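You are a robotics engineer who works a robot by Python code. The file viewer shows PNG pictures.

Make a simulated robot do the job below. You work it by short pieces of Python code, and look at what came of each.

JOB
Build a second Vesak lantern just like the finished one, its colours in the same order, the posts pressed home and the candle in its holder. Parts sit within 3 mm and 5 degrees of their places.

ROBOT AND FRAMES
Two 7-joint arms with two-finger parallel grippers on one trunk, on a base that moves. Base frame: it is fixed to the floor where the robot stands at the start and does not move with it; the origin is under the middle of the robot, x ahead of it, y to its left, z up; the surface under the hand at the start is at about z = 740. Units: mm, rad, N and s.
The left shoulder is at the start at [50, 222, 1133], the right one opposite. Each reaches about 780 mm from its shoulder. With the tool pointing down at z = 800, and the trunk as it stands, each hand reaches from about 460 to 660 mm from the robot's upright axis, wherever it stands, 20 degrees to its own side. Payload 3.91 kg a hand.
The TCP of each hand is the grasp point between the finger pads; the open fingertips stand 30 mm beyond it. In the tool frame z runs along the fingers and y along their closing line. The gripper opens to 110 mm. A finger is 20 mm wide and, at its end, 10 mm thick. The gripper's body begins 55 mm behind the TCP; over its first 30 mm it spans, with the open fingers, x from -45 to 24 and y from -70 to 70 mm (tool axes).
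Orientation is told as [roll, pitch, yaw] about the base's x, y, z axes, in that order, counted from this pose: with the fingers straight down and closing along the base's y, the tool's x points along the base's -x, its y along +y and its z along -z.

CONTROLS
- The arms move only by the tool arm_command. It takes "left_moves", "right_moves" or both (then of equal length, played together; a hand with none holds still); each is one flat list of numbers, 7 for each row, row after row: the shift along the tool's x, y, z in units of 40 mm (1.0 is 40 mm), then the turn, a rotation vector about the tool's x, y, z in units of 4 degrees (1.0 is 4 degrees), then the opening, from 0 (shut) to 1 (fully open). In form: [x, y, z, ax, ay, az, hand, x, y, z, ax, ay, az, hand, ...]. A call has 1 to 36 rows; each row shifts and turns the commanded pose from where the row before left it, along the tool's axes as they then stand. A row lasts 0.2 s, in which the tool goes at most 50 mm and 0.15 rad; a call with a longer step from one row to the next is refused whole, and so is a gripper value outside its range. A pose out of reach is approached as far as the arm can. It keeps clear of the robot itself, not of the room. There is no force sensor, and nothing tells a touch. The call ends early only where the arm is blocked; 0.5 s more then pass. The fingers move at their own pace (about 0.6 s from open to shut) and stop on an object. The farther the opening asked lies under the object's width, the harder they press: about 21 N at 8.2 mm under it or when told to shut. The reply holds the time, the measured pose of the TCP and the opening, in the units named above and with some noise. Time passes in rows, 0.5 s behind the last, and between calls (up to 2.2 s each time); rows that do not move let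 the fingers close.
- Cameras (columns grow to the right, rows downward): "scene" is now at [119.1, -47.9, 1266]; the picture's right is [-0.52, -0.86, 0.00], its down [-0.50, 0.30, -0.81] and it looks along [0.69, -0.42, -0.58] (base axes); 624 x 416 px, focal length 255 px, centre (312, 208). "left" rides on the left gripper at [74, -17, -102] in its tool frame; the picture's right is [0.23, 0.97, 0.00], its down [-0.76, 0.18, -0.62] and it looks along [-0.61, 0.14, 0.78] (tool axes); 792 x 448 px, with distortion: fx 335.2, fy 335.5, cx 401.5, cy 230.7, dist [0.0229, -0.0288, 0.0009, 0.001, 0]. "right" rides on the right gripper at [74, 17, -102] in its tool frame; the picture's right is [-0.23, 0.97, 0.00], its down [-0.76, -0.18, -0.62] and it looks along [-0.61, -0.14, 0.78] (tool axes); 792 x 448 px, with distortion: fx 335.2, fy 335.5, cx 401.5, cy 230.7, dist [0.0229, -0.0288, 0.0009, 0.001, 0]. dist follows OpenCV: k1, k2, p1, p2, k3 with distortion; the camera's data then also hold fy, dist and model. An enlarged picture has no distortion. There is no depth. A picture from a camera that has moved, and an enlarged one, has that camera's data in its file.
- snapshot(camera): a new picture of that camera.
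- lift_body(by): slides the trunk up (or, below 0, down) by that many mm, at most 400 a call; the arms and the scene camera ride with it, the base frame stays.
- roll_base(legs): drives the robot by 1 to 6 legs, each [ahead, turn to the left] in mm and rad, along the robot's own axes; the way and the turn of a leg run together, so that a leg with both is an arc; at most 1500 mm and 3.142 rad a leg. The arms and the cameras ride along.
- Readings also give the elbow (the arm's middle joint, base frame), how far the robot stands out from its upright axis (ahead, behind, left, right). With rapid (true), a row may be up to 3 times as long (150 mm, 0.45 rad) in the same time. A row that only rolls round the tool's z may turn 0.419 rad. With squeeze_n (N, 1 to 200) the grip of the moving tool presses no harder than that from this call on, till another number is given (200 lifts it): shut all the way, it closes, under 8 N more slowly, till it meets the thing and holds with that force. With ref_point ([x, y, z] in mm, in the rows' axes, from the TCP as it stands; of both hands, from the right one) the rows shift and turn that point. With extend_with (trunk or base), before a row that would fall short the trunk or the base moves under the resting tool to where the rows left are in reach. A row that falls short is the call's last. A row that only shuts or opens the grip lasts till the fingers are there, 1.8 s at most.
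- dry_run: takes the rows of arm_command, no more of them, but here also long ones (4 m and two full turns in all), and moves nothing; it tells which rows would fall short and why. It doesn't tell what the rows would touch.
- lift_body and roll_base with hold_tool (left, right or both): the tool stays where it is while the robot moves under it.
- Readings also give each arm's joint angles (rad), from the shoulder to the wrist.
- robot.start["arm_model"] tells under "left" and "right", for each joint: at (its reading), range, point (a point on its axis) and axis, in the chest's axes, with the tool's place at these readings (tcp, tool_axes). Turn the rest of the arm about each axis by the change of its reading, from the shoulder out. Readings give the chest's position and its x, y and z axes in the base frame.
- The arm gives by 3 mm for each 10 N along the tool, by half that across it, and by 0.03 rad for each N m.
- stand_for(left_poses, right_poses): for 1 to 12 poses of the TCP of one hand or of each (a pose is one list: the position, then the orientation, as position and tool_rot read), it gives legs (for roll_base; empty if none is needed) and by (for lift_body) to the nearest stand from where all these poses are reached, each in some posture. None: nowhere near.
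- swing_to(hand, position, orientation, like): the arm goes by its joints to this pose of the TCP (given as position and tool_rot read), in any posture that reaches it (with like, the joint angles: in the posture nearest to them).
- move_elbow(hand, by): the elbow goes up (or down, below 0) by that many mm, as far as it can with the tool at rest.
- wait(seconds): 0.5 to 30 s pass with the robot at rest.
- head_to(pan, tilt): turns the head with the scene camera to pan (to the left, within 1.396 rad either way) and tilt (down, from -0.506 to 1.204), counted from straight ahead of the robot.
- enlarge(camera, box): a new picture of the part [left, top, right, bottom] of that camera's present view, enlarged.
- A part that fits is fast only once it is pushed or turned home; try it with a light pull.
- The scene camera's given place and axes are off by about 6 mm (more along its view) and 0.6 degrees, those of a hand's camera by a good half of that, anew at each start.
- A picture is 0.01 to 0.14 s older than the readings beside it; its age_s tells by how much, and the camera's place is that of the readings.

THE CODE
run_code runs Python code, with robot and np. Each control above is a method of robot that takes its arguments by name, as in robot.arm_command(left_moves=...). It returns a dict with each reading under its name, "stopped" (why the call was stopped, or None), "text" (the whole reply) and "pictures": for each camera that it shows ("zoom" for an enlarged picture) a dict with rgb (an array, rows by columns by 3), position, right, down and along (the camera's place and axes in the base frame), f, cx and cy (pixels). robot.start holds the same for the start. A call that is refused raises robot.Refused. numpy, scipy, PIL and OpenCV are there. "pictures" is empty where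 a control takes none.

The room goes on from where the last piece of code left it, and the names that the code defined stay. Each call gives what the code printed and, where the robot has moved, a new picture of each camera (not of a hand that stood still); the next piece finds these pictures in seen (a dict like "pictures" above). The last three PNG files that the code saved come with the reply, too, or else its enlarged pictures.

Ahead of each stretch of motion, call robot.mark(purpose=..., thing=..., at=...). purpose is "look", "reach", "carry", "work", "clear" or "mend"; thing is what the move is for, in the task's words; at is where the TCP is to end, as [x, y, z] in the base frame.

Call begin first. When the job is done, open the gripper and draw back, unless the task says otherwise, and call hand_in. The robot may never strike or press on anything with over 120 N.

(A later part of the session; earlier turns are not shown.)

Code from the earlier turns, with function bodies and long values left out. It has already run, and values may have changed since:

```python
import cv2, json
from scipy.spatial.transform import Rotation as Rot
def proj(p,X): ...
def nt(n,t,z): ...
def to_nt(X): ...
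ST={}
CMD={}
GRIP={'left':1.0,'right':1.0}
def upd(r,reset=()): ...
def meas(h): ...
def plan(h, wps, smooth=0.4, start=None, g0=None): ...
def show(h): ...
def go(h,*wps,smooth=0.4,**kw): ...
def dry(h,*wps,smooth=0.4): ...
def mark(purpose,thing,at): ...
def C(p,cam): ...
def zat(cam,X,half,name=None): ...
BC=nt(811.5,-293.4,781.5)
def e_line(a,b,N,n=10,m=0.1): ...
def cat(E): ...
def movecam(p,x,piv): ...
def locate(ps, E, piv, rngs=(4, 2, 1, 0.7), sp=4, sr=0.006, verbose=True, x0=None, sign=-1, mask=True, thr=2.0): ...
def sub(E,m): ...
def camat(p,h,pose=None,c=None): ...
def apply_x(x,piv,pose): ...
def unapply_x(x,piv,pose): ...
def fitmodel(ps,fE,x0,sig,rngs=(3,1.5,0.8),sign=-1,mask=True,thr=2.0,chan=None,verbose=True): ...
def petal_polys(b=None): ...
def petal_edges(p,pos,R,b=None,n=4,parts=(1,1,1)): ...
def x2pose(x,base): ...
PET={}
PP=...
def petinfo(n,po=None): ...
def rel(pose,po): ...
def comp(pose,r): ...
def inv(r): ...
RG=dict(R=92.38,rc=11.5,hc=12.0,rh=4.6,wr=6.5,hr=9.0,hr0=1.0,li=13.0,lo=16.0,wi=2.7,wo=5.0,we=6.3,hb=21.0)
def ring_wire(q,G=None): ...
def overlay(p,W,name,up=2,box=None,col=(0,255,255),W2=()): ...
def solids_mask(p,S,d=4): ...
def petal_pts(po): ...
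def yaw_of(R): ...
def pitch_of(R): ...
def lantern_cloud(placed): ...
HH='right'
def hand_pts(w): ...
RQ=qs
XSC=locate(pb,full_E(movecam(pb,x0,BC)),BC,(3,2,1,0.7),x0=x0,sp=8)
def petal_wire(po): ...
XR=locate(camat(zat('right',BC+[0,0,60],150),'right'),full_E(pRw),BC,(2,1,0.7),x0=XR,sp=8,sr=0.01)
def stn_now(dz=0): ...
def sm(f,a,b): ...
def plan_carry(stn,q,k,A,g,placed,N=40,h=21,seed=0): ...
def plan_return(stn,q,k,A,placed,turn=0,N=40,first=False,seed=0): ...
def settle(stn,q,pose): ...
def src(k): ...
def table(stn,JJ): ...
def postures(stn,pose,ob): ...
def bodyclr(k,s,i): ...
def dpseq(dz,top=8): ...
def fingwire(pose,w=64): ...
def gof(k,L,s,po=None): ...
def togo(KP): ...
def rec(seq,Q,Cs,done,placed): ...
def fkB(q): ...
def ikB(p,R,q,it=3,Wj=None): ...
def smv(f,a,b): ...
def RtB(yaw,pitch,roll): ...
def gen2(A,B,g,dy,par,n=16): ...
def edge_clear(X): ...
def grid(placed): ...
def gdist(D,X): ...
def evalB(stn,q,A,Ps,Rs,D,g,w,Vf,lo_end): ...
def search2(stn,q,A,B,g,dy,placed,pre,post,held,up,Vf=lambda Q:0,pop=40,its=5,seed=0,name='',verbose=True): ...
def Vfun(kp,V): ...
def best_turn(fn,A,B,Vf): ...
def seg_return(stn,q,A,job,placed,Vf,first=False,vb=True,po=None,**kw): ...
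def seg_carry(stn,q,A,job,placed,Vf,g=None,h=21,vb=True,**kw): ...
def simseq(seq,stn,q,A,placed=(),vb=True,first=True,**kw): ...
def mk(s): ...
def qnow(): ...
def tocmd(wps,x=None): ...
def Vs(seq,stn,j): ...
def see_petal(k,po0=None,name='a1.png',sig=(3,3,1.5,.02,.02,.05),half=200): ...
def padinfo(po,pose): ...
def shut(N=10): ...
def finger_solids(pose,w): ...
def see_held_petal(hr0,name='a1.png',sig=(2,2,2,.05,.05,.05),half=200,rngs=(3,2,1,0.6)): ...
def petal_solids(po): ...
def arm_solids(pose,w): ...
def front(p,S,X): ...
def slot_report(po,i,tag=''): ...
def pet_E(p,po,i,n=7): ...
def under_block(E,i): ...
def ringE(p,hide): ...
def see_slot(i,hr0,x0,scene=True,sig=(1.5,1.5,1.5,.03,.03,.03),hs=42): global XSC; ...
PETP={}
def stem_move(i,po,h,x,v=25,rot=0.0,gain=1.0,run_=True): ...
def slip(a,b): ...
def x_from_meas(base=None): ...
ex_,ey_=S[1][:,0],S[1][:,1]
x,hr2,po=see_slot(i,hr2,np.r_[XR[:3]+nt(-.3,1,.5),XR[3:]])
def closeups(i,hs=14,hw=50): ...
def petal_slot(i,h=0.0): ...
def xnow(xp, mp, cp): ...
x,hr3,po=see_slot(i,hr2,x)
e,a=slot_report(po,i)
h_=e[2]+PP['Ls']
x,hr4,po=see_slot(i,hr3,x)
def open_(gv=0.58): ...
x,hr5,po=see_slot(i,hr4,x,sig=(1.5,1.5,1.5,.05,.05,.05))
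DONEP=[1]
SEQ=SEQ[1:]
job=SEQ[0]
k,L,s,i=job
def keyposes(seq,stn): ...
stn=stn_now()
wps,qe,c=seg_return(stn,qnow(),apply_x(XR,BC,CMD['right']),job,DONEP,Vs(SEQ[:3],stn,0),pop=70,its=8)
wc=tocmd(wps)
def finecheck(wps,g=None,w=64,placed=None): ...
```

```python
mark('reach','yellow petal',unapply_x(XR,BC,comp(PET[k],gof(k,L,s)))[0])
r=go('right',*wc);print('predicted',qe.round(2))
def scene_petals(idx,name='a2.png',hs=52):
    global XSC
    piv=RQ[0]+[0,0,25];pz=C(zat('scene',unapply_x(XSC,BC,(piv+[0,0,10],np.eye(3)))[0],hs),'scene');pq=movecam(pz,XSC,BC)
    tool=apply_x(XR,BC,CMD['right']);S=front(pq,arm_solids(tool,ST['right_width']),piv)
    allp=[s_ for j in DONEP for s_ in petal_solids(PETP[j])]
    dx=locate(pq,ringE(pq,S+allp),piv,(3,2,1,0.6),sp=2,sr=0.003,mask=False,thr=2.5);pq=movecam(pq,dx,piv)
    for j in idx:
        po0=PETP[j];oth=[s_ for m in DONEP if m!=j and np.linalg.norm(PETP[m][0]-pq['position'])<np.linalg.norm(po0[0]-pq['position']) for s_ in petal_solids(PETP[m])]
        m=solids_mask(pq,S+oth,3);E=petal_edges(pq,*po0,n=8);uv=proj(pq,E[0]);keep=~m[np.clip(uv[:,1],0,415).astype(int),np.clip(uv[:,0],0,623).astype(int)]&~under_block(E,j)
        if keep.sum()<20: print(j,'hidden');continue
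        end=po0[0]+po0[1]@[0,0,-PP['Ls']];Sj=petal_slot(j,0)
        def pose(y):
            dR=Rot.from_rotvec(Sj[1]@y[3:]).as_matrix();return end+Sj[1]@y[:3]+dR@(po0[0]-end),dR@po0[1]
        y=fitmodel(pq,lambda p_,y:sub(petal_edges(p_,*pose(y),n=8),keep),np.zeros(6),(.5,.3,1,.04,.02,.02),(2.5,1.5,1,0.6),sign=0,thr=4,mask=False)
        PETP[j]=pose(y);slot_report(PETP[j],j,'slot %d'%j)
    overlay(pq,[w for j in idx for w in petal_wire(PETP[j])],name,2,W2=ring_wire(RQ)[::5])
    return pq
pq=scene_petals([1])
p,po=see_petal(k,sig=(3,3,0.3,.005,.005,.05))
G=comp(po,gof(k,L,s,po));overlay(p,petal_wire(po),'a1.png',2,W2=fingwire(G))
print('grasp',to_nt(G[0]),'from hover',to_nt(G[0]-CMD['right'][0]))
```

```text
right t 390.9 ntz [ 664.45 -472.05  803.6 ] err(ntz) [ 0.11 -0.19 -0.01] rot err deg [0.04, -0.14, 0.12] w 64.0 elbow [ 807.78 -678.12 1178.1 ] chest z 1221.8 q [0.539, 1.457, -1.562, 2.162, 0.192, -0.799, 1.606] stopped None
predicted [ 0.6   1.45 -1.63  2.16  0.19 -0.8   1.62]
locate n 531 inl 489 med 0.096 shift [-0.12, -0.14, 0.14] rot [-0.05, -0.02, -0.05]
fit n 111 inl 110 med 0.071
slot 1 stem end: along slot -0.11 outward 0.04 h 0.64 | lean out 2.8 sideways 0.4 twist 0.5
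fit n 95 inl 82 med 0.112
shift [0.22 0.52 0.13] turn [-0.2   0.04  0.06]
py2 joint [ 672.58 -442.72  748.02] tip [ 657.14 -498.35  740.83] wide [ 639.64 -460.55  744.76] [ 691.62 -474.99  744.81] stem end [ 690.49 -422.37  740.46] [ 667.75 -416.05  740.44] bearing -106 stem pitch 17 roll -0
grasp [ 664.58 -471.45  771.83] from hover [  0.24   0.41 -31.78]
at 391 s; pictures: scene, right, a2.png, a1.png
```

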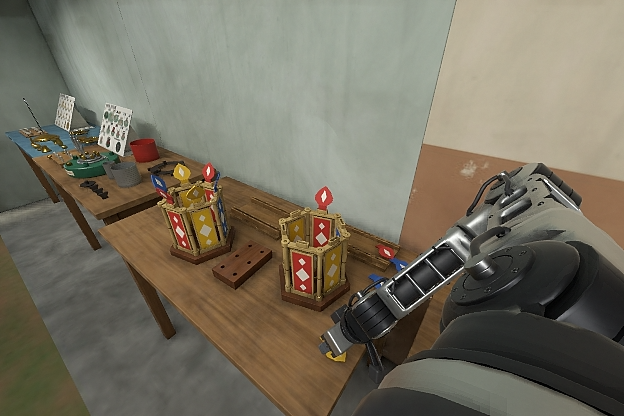

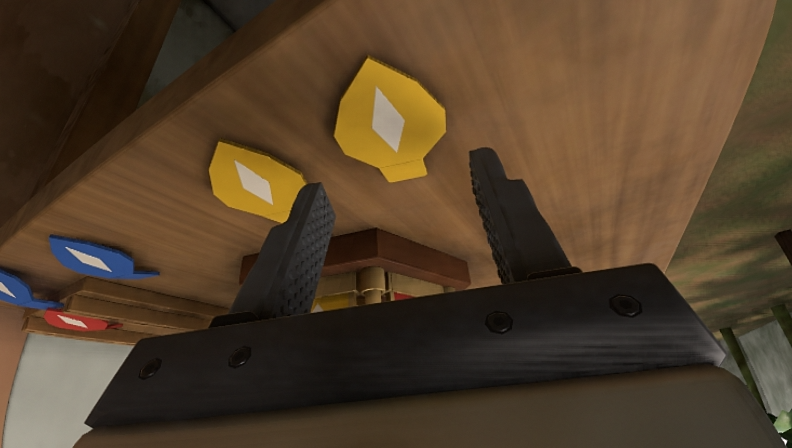

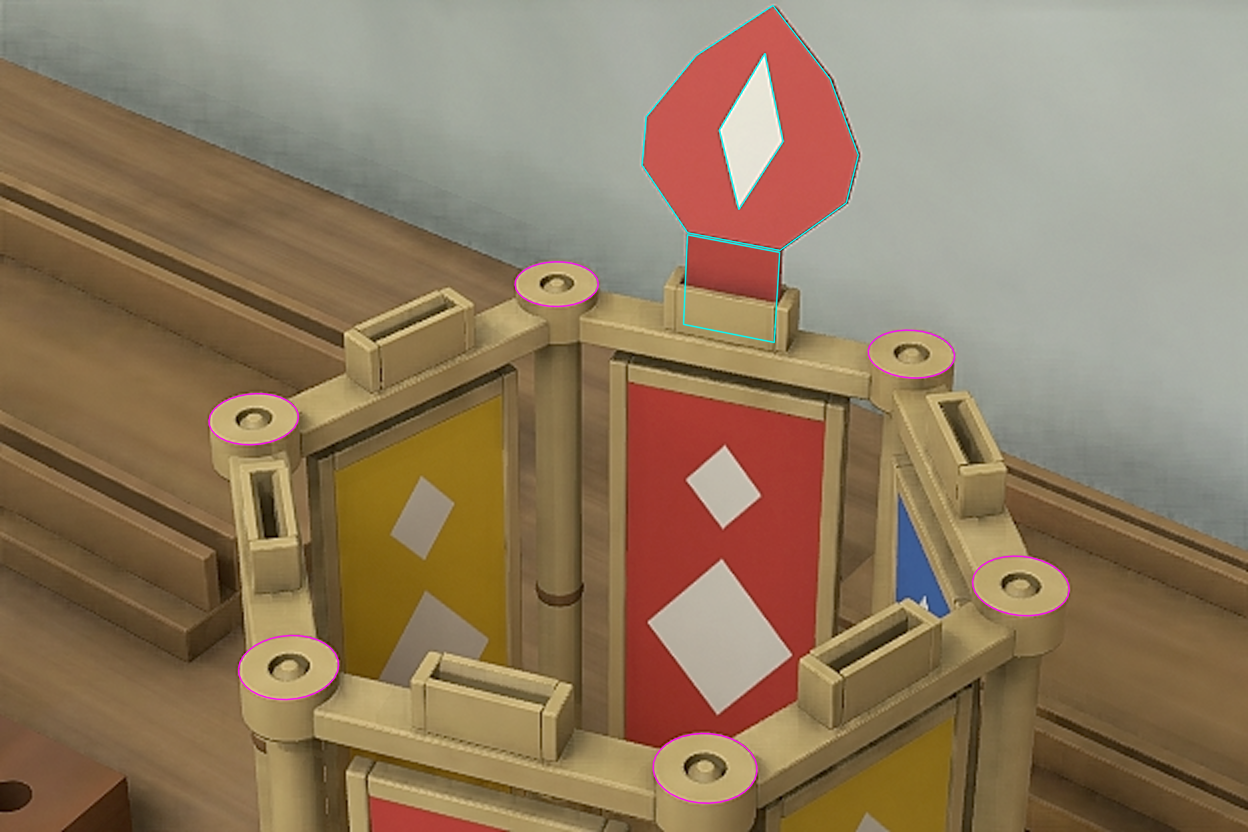

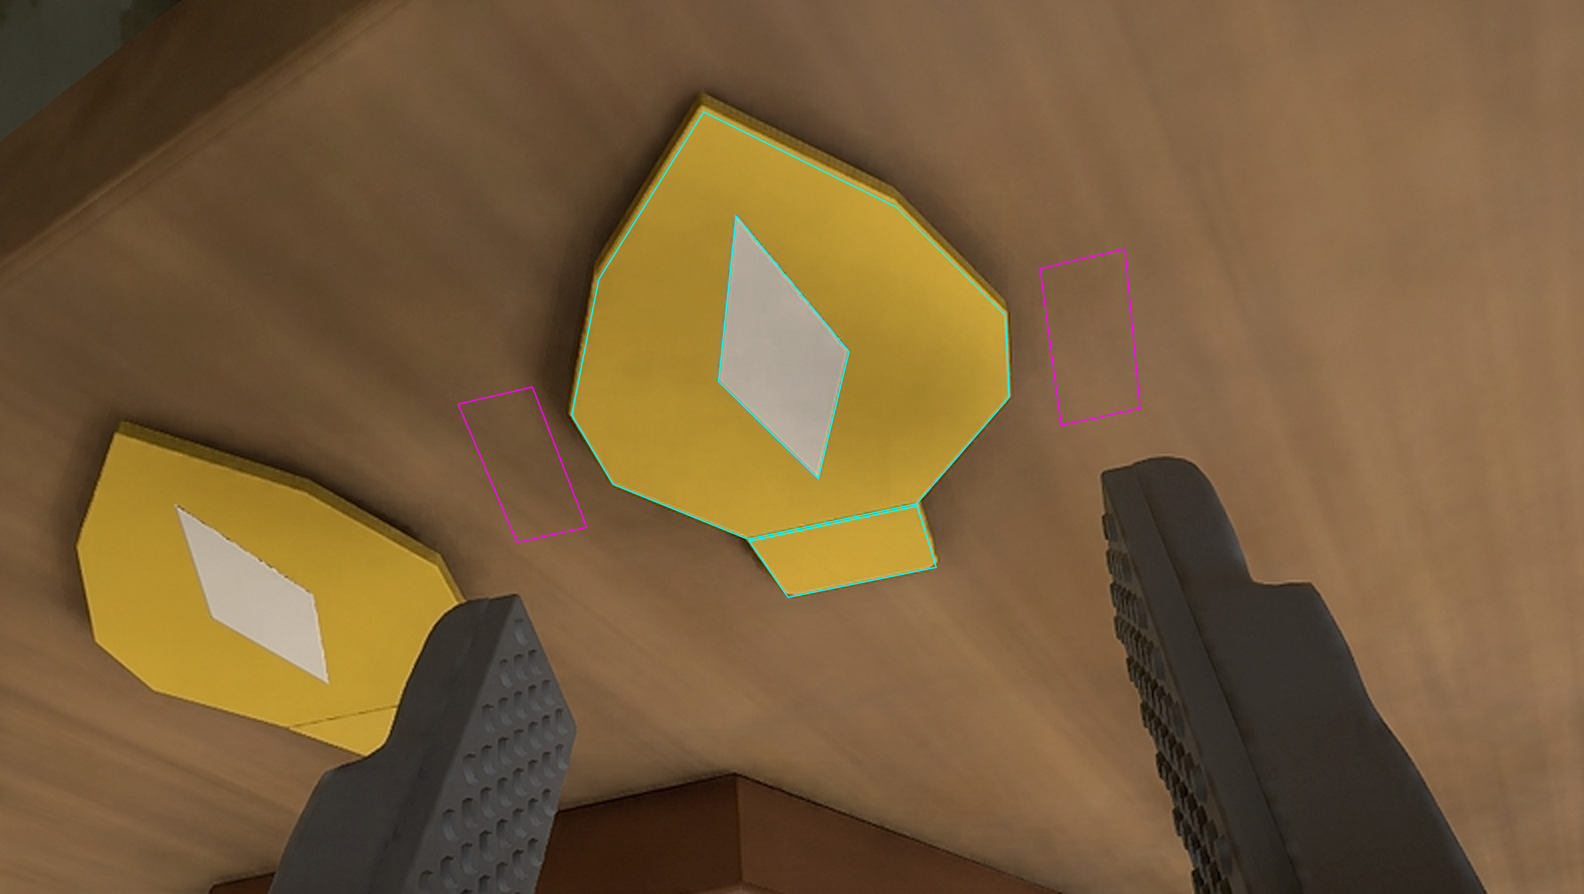

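```python
def petal_top(p,pos,R,n=6):
    leaf,dia,stem,ln=petal_polys();E=[]
    for poly,nrm,closed,off in((leaf,ln,False,1.25),(dia,ln,True,1.4),(stem,np.array([0,1.,0]),False,1.25)):
        cen=poly.mean(0)
        for j in range(len(poly)-(0 if closed else 1)):
            a,c=poly[j],poly[(j+1)%len(poly)];N=np.cross(c-a,nrm);N/=np.linalg.norm(N)
            if N@(a-cen)<0:N=-N
            E.append(e_line(a-off*nrm,c-off*nrm,N,n+(2 if closed else 0),0.18))
    E=cat(E);return E[0]@R.T+pos,E[1]@R.T,E[2]@R.T
def see_top(po0,sig,name='a1.png',half=200,mask=True,sign=0):
    p=camat(zat('right',po0[0]+po0[1]@[0,4,12],half),'right');m=solids_mask(p,finger_solids(CMD['right'],ST['right_width']),3)
    x=fitmodel(p,lambda p,x:petal_top(p,*x2pose(x,po0)),np.zeros(6),sig,(3,2,1,0.6),sign=sign,thr=3,mask=m)
    po=x2pose(x,po0);print('shift',to_nt(x[:3]).round(2),'turn',to_nt(np.degrees(x[3:])).round(2))
    if name: overlay(p,petal_wire(po),name,2)
    return po
po_t=see_top(po,(2,2,2,.005,.005,.03),None,sign=-1);petinfo(k,po_t)
r=go('right',dict(p=G[0]+[0,0,8],R=G[1],v=70),dict(p=G[0]-[0,0,0.4],v=30))
po2=see_top(po,(2,2,1,.01,.01,.03),None,sign=-1);padinfo(po2,CMD['right'])
r=shut()
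po3=see_top(po2,(2,2,1,.02,.02,.03),sign=-1);padinfo(po3,CMD['right']);hr=rel(CMD['right'],po3)
```

```text
fit n 98 inl 95 med 0.072
shift [-0.67 -1.34  1.07] turn [0.08 0.01 0.17]
py2 joint [ 671.92 -444.06  749.09] tip [ 656.63 -499.73  741.83] wide [ 639.03 -461.98  745.81] [ 691.05 -476.27  745.83] stem end [ 689.76 -423.65  741.55] [ 667.01 -417.4   741.54] bearing -105 stem pitch 17 roll -0
right t 392.5 ntz [ 664.   -472.04  771.5 ] err(ntz) [-0.58 -0.59  0.07] rot err deg [-0.02, -0.11, 0.06] w 64.0 elbow [ 801.84 -664.56 1154.7 ] chest z 1224.3 q [0.572, 1.37, -1.656, 2.053, 0.113, -0.768, 1.681] stopped None
fit n 98 inl 93 med 0.065
shift [-0.67 -1.6   0.53] turn [ 0.34 -0.06  0.35]
 fingertip corner: across -0.07 along leaf 25.94 below leaf 5.28 z 740.0
 fingertip corner: across -0.18 along leaf 6.77 below leaf -0.42 z 748.1
right t 393.7 ntz [ 664.05 -472.13  771.4 ] err(ntz) [-0.54 -0.68 -0.03] rot err deg [-0.02, -0.11, 0.06] w 53.0 elbow [ 801.84 -664.56 1154.7 ] chest z 1224.3 q [0.572, 1.368, -1.656, 2.051, 0.113, -0.768, 1.681] stopped None
fit n 84 inl 76 med 0.053
shift [-0.28 -0.13  0.55] turn [-0.03  0.49 -0.24]
 fingertip corner: across -0.48 along leaf 25.80 below leaf 5.91 z 740.0
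 fingertip corner: across -0.45 along leaf 6.64 below leaf 0.16 z 748.1
at 394 s; pictures: scene, right, a1.png
```

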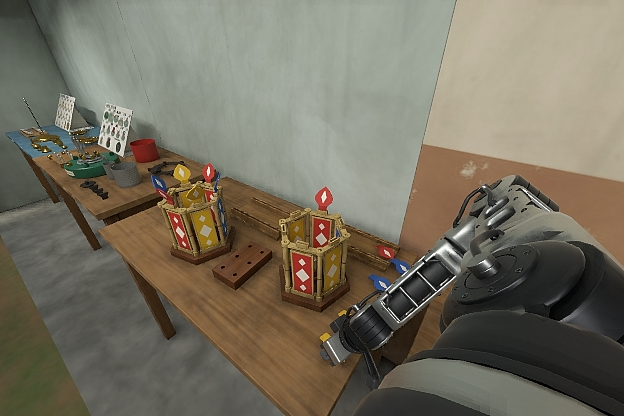

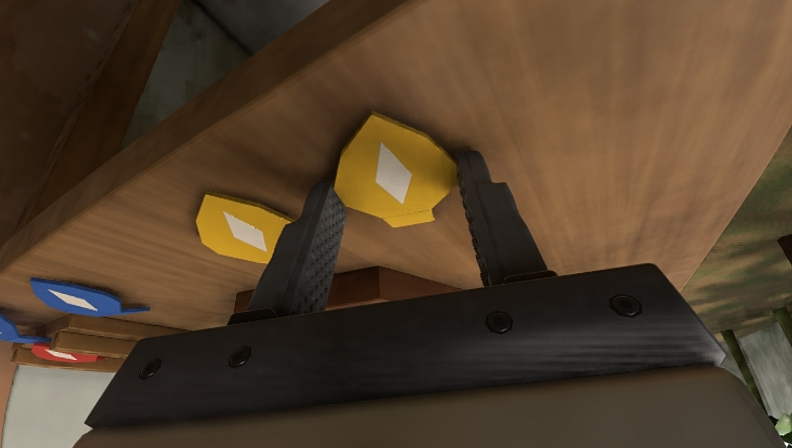

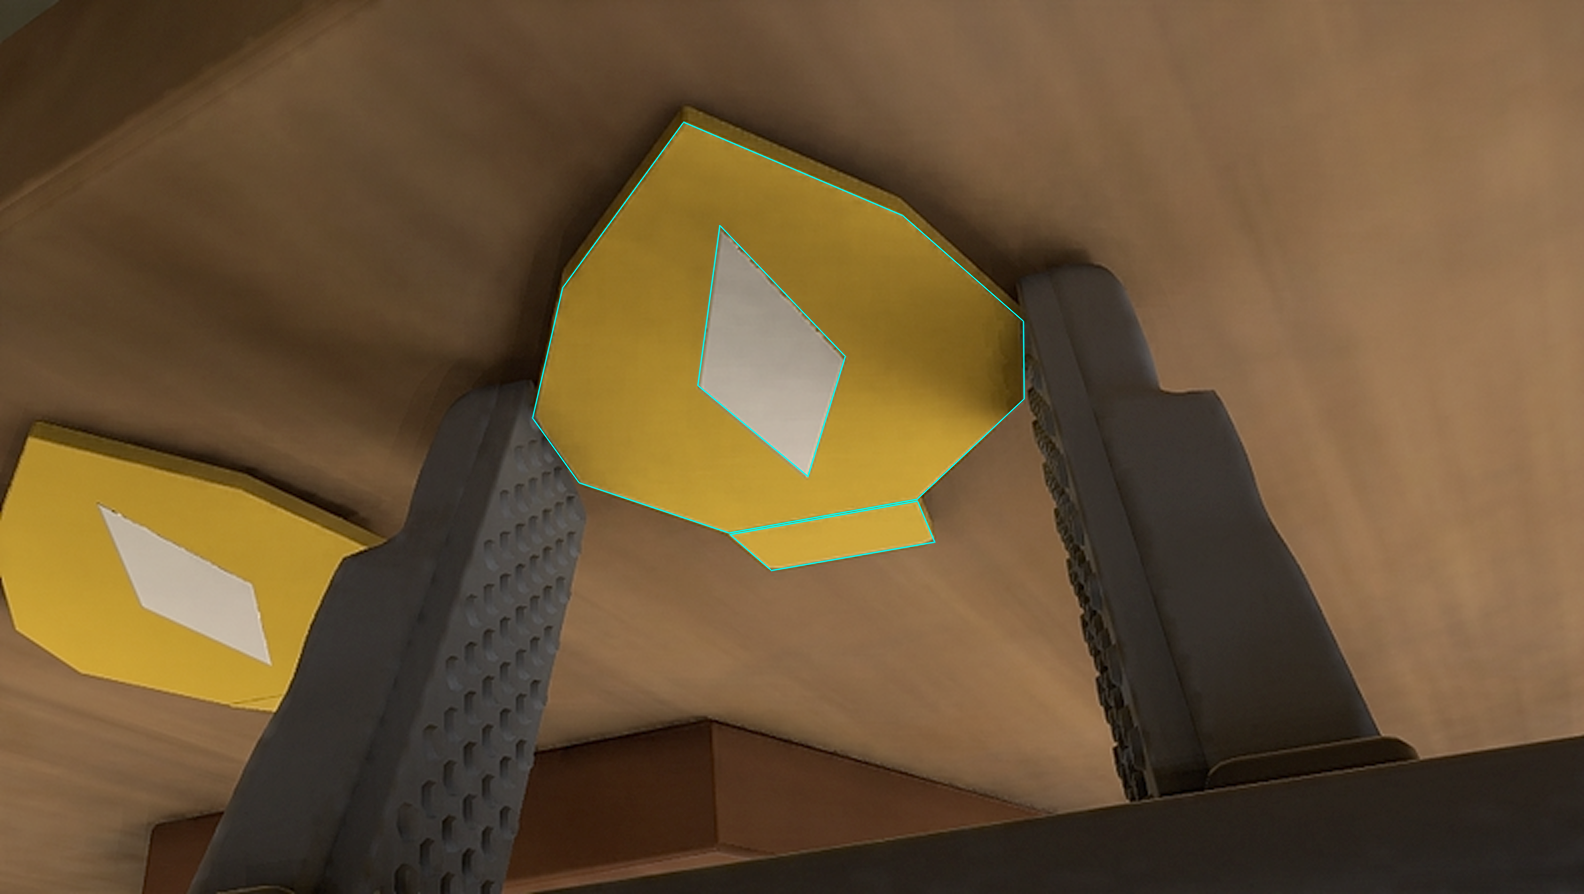

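```python
def plan_c(n=3,h=20,seed=0,**kw):
    stn=stn_now();g=inv(hr)
    wps,qe,c=seg_carry(stn,qnow(),apply_x(XR,BC,CMD['right']),job,DONEP,Vs(SEQ[:n],stn,1),g=g,h=h,pop=70,its=8,seed=seed,**kw)
    last=wps[-1];wps=wps[:-1]+[dict(last,p=last['p']+[0,0,5],v=60),dict(last,v=18)]
    wc=tocmd(wps);dry('right',*wc);finecheck(wps,g,54)
    print([(to_nt(w['p']).round().tolist(),round(yaw_of(w['R'])),round(pitch_of(w['R']))) for w in wc[::3]+wc[-1:]])
    return wc,qe,g
wc,qe,g=plan_c()
```

```text
py2>0   c 7.6 T 5.0 dy  184 body 51 fing 27 room 56 | e 0.0 v 0.9 m 0.18/0.44 arm 193 | e 0.0 v 0.9 m 0.18/0.42 arm 193 [1.13, 1.42, -1.32, 1.61, 1.07, -0.6, -2.56] [812.0, -652.0, 1200.0]
dry 31 every row is in reach
rows: body [107, 107, 107, 106, 99, 87, 75, 68, 69, 76, 84, 94, 103, 111, 118, 122, 124, 124, 123, 122, 119, 116, 115, 112, 109, 104, 84, 62, 52, 50, 50]
rows: fing [59, 59, 60, 67, 78, 83, 78, 68, 55, 44, 32, 20, 20, 27, 33, 37, 35, 33, 33, 34, 37, 42, 46, 44, 43, 39, 30, 19, 12, 10, 9]
[([665.0, -471.0, 801.0], 74, 24), ([657.0, -465.0, 853.0], 89, 18), ([682.0, -411.0, 958.0], 134, 1), ([729.0, -321.0, 1043.0], -164, -23), ([781.0, -254.0, 1054.0], -118, -41), ([815.0, -223.0, 1035.0], -101, -49), ([820.0, -223.0, 1021.0], -101, -49), ([820.0, -223.0, 1021.0], -101, -49)]
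at 394 s; pictures: scene
```

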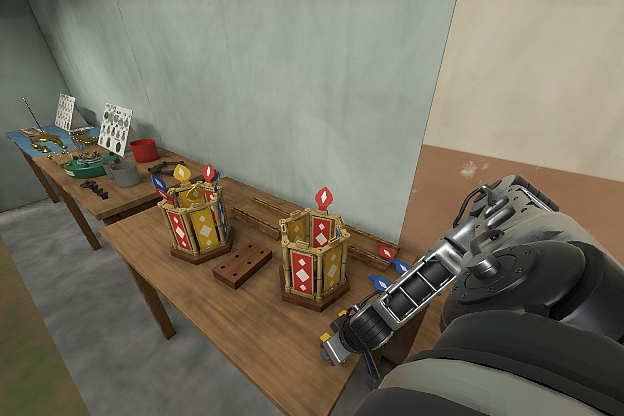

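```python
mark('carry','yellow petal',unapply_x(XR,BC,comp(petal_slot(i,0),g))[0])
r=go('right',*wc);print('predicted',qe.round(2))
XM=XR.copy();XM[:3]+=nt(0.6,1.1,-0.7)
x,hr2,po=see_slot(i,hr,x_from_meas());slip(hr,hr2)
```

```text
right t 400.2 ntz [ 820.44 -222.09 1022.5 ] err(ntz) [0.56 0.46 1.57] rot err deg [0.31, -0.14, -0.05] w 52.7 elbow [ 806.77 -645.   1201.4 ] chest z 1225.4 q [1.08, 1.414, -1.269, 1.611, 1.052, -0.602, -2.559] stopped None
predicted [ 1.13  1.42 -1.32  1.61  1.07 -0.6  -2.56]
locate n 54 inl 50 med 0.11 shift [-0.08, 0.05, -0.26] rot [-0.0, -0.01, -0.01]
locate n 206 inl 193 med 0.093 shift [-0.13, -0.13, 0.0] rot [-0.1, 0.06, -0.05]
fit n 109 inl 99 med 0.132
hand  stem end: along slot -0.38 outward 1.50 h 20.03 | lean out 0.7 sideways -0.2 twist -0.6
fit n 124 inl 106 med 0.11
both  stem end: along slot -0.58 outward 1.84 h 20.09 | lean out 0.3 sideways 0.0 twist -0.7
offset of this pose [ 4.76 -3.67  0.51]
slip in grip (tool) [-0.46 -0.37  0.3 ] [-0.4 -0.6  0.5]
at 400 s; pictures: scene, right, a2.png, a1.png
```

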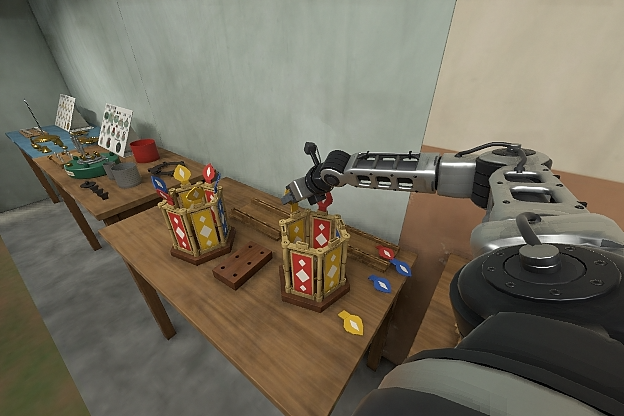

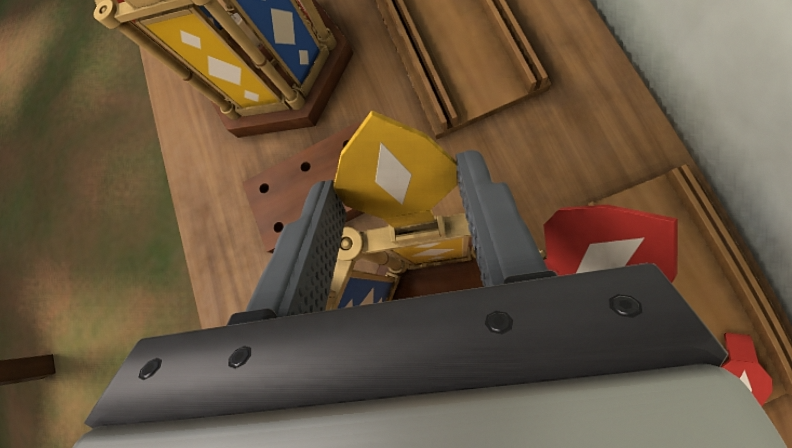

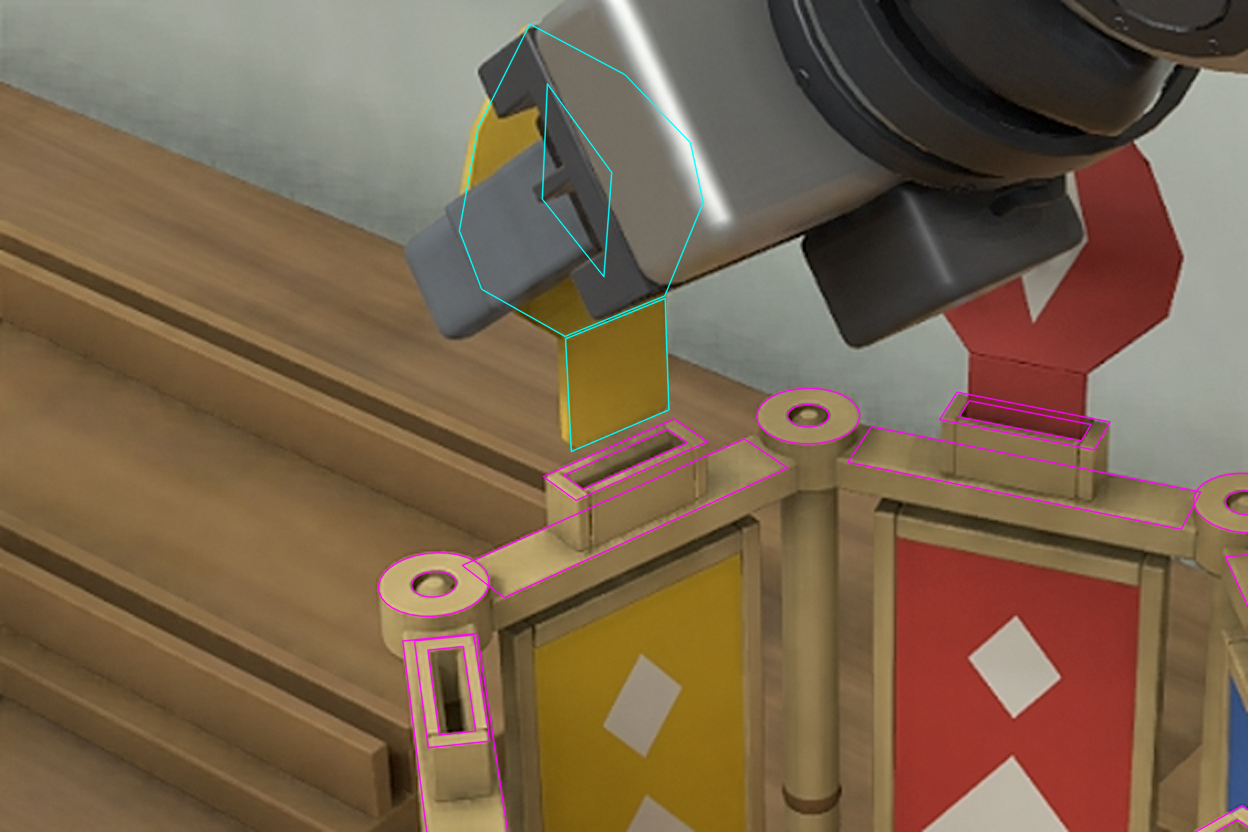

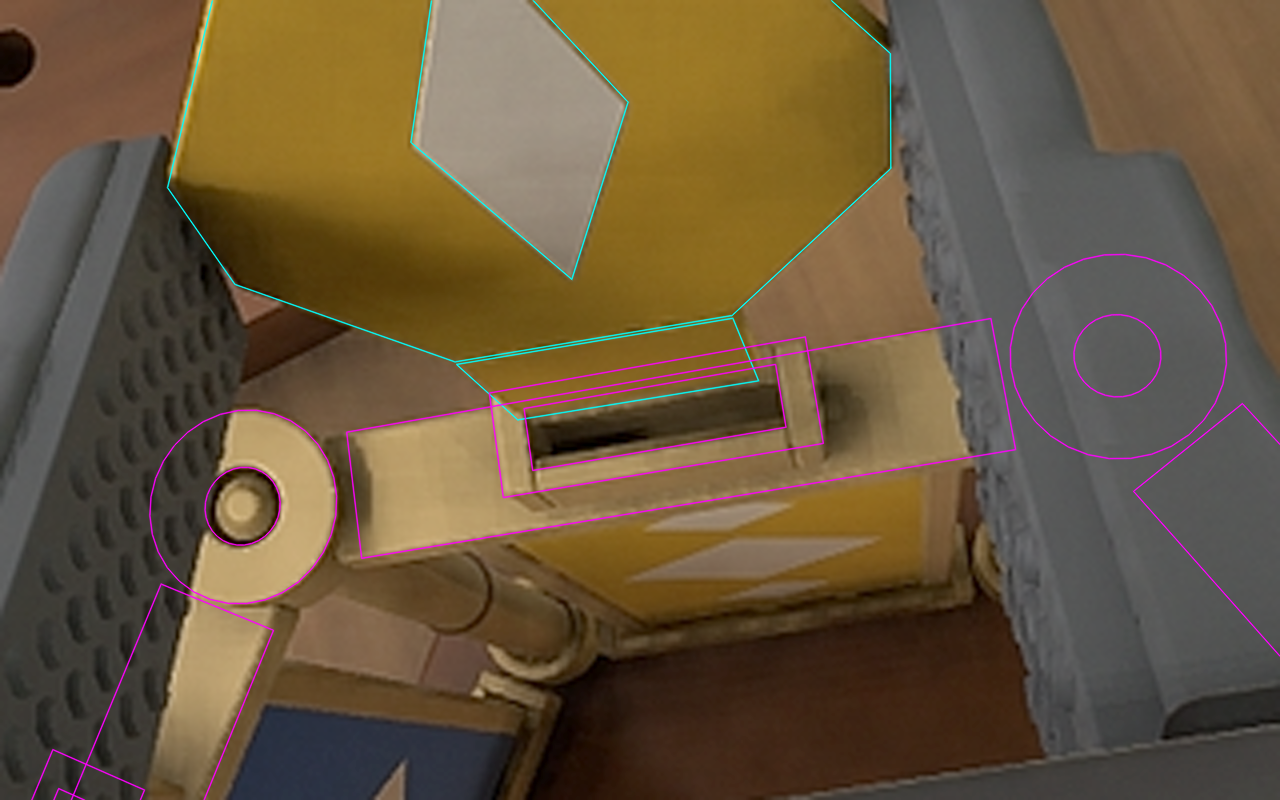

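```python
def chroma_img(p,col):
    im=cv2.GaussianBlur(p['rgb'].astype(np.float32),(0,0),0.5)+6;c=im/im.sum(2,keepdims=True)
    v={'y':c[...,0]*0.3+c[...,1]*0.7-c[...,2]*1.0,'r':c[...,0]-c[...,1],'b':c[...,2]-c[...,0]}[col]
    q=dict(p);q['rgb']=np.repeat((v*400)[...,None],3,2);return q
def sil_edges(p,po,n=8):
    a=petal_edges(p,*po,n=n,parts=(1,0,1));b=petal_edges(p,*po,n=n,parts=(0,1,0));return cat([a,(b[0],-b[1],b[2])])
def fit_petal(vs,po0,col,sig,i=None,verbose=True,rngs=(2.5,1.5,1,0.6)):
    keep={};ps_=[]
    for p_,m in vs:
        q=chroma_img(p_,col);E=sil_edges(q,po0);uv=proj(q,E[0]);Hh,Wd=m.shape
        keep[id(q)]=~m[np.clip(uv[:,1],0,Hh-1).astype(int),np.clip(uv[:,0],0,Wd-1).astype(int)]&(~under_block(E,i) if i is not None else True)&(uv[:,0]>5)&(uv[:,0]<Wd-5)&(uv[:,1]>5)&(uv[:,1]<Hh-5)
        if keep[id(q)].sum()>=5: ps_.append(q)
    y=fitmodel(ps_,lambda p_,y:sub(sil_edges(p_,x2pose(y,po0)),keep[id(p_)]),np.zeros(6),sig,rngs,sign=-1,thr=3,mask=False,verbose=verbose)
    return x2pose(y,po0)
def see_slot(i,hr0,x0,scene=True,sig=(1.5,1.5,1.5,.03,.03,.03),hs=42,close=True):
    col='yrb'[i%3];w=ST['right_width'];po_c=comp(CMD['right'],hr0);piv=petal_slot(i,0)[0]-[0,0,12]
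    ph=camat(zat('right',unapply_x(x0,BC,(piv+[0,0,18],np.eye(3)))[0],270),'right')
    pc=camat(zat('right',unapply_x(x0,BC,(piv+[0,0,4],np.eye(3)))[0],85),'right')
    others=[s_ for j in DONEP if j!=i for s_ in petal_solids(PETP[j])]
    x=x0
    def upx(x,dx):
        T=apply_x(dx,piv,apply_x(x,BC,(BC,np.eye(3))));return np.r_[T[0]-BC,Rot.from_matrix(T[1]).as_rotvec()]
    for it in range(2):
        pm=movecam(ph,x,BC);fs=finger_solids(apply_x(x,BC,CMD['right']),w)
        E=ringE(pm,fs+petal_solids(apply_x(x,BC,po_c))+front(pm,others,piv))
        x=upx(x,locate(pm,E,piv,(3,2,1,0.6) if it==0 else (1,0.6),sp=1.5,sr=0.004,mask=False,thr=2.5,verbose=it==1))
    pm=movecam(ph,x,BC);pcm=movecam(pc,x,BC);tool=apply_x(x,BC,CMD['right']);po0=comp(tool,hr0)
    vs=[(v,solids_mask(v,finger_solids(tool,w),3)) for v in (pm,pcm)]
    po=fit_petal(vs,po0,col,sig,i);slot_report(po,i,'hand ')
    if scene:
        pz=C(zat('scene',unapply_x(XSC,BC,(piv+[0,0,10],np.eye(3)))[0],hs),'scene');pq=movecam(pz,XSC,BC);S=front(pq,arm_solids(tool,w)+others,piv)
        dx=locate(pq,ringE(pq,S+petal_solids(po0)+others),piv,(3,2,1,0.6),sp=1.5,sr=0.003,mask=False,thr=2.5);pq=movecam(pq,dx,piv)
        po=fit_petal(vs+[(pq,solids_mask(pq,S,3))],po0,col,sig,i);slot_report(po,i,'both ')
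        overlay(pq,petal_wire(po),'a2.png',2,W2=ring_wire(RQ))
    Sj=petal_slot(i,0);zt=RG['hb']-RG['hr']-PP['Ls']
    foot=np.array([[sx*11.8,sy*1.25,-PP['Ls']] for sx,sy in((1,1),(1,-1),(-1,-1),(-1,1))])@po[1].T+po[0];foot[:,2]=(Sj[0]+zt*Sj[1][:,2])[2]
    overlay(pcm,petal_wire(po)[2:]+[foot],'a1.png',2,W2=ring_wire(RQ)[2::5])
    print('offset of this pose',to_nt(apply_x(x,BC,CMD['right'])[0]-CMD['right'][0]).round(2))
    global LAST;LAST=(x,meas('right'),CMD['right'])
    return x,rel(tool,po),po
x,hr2,po=see_slot(i,hr,x);slip(hr,hr2)
```

```text
locate n 54 inl 47 med 0.098 shift [-0.02, 0.02, -0.06] rot [-0.0, -0.01, 0.0]
fit n 166 inl 157 med 0.048
hand  stem end: along slot -0.20 outward 1.99 h 21.39 | lean out -0.5 sideways -0.3 twist -0.5
locate n 202 inl 189 med 0.095 shift [-0.11, -0.12, -0.01] rot [-0.1, 0.07, -0.05]
fit n 184 inl 165 med 0.059
both  stem end: along slot -0.42 outward 2.21 h 19.96 | lean out -0.3 sideways -0.1 twist -0.3
offset of this pose [ 4.69 -3.64  0.35]
slip in grip (tool) [-0.37 -0.21  0.36] [-0.2  -0.04  0.16]
at 400 s; pictures: a2.png, a1.png
```

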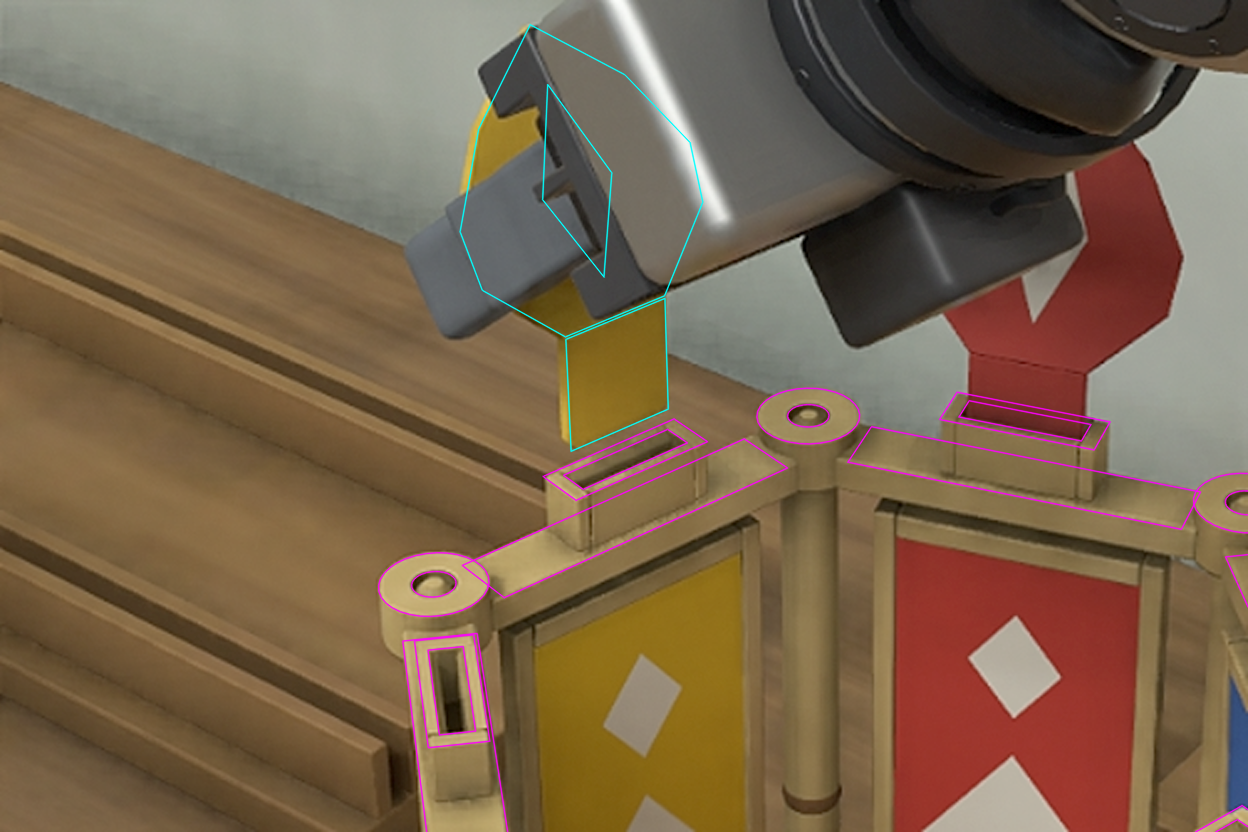

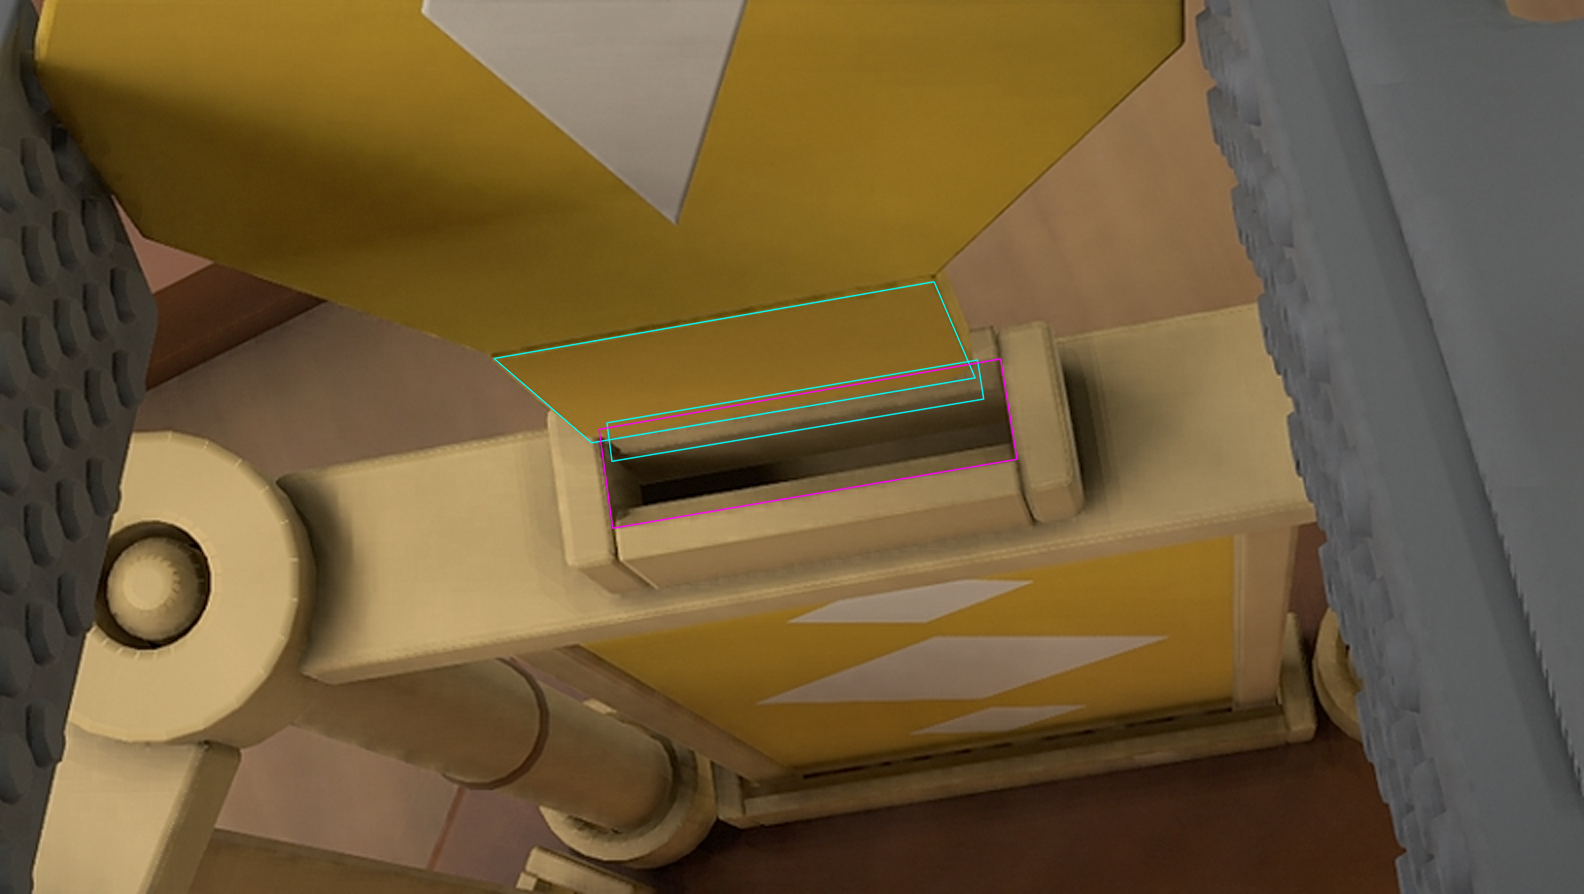

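```python
def xl(): return xnow(*LAST)
w1=stem_move(i,po,17.5,x,v=15,run_=False);w2=stem_move(i,po,15.4,x,v=10,run_=False)
r=go('right',w1,w2,dict(T=0.2))
x,hr2,po=see_slot(i,hr2,xl())
```

```text
right t 401.5 ntz [ 819.73 -225.97 1018.3 ] err(ntz) [-0.1  -1.14  1.92] rot err deg [0.31, -0.14, -0.05] w 52.7 elbow [ 805.26 -650.24 1203.  ] chest z 1225.4 q [1.068, 1.421, -1.274, 1.62, 1.037, -0.59, -2.541] stopped None
locate n 27 inl 25 med 0.127 shift [0.14, -0.06, 0.36] rot [0.01, 0.01, -0.02]
fit n 171 inl 156 med 0.06
hand  stem end: along slot 0.49 outward -1.48 h 17.36 | lean out -0.1 sideways -0.5 twist -0.5
locate n 173 inl 159 med 0.08 shift [-0.16, -0.11, 0.03] rot [-0.1, 0.06, -0.05]
fit n 179 inl 158 med 0.09
both  stem end: along slot -0.20 outward -1.13 h 14.68 | lean out 0.5 sideways -0.1 twist -0.6
offset of this pose [ 4.66 -4.72  1.37]
at 402 s; pictures: scene, right, a2.png, a1.png
```

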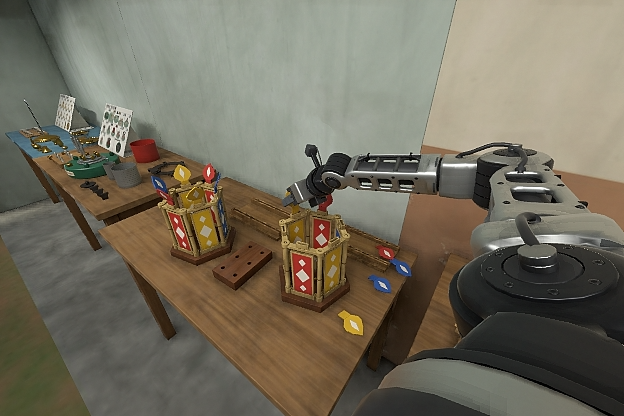

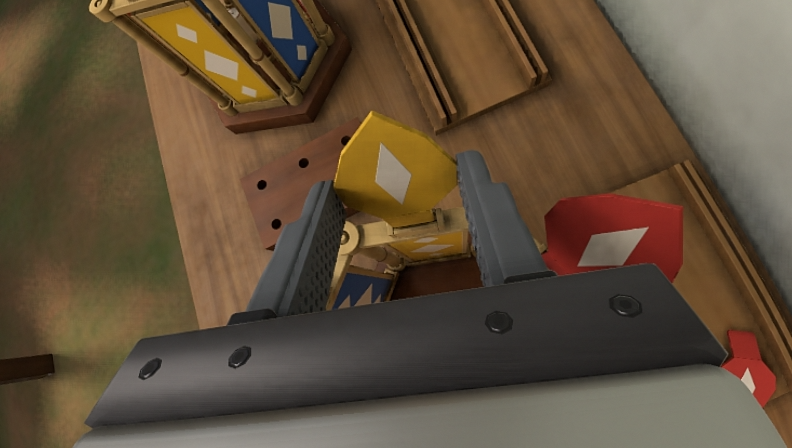

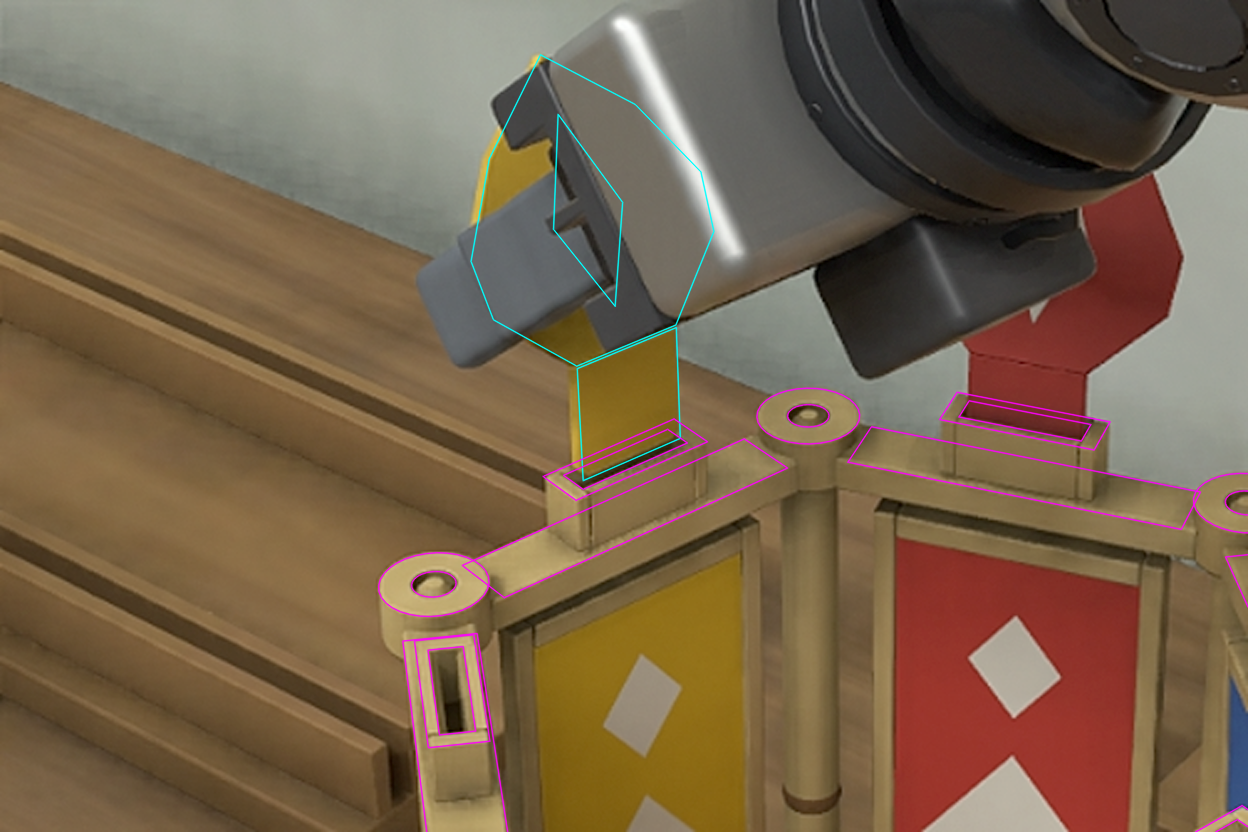

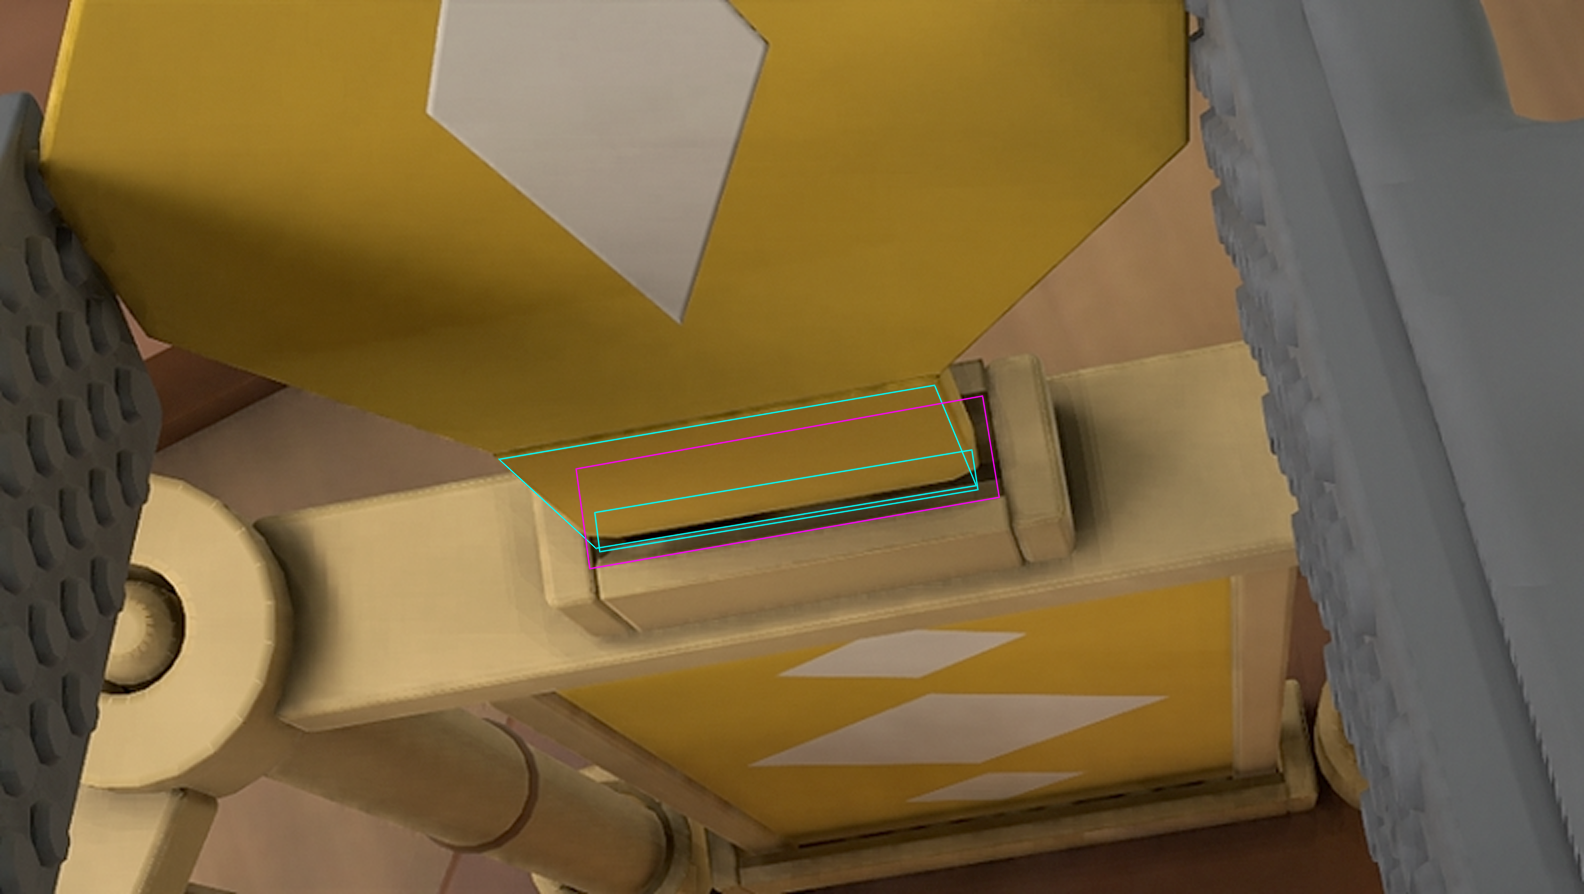

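```python
S=petal_slot(i,0);ex_,ey_=S[1][:,0],S[1][:,1];P0=CMD['right'][0].copy()
r=go('right',dict(p=P0+[0,0,-1]+0.5*ey_+0.1*ex_,v=8),dict(p=P0+[0,0,-4.5]+0.5*ey_+0.1*ex_,v=12),dict(T=0.2))
x,hr3,po=see_slot(i,hr2,xl());slip(hr2,hr3)
```

```text
right t 403.0 ntz [ 819.84 -225.03 1014.1 ] err(ntz) [-0.19 -0.67  2.22] rot err deg [0.31, -0.14, -0.05] w 52.7 elbow [ 805.45 -648.05 1197.2 ] chest z 1225.4 q [1.061, 1.414, -1.278, 1.609, 1.028, -0.578, -2.534] stopped None
locate n 20 inl 17 med 0.057 shift [0.02, -0.04, 0.13] rot [0.0, 0.0, -0.03]
fit n 158 inl 139 med 0.053
hand  stem end: along slot 0.44 outward -0.47 h 13.00 | lean out -0.5 sideways 0.3 twist -0.6
locate n 146 inl 139 med 0.086 shift [-0.16, -0.22, 0.11] rot [-0.09, 0.05, -0.05]
fit n 158 inl 142 med 0.067
both  stem end: along slot 0.28 outward -0.27 h 13.05 | lean out -0.8 sideways 0.5 twist -0.6
offset of this pose [ 5.13 -4.67  1.86]
slip in grip (tool) [ 1.56  0.15 -1.84] [0.36 1.32 0.37]
at 403 s; pictures: scene, right, a2.png, a1.png
```

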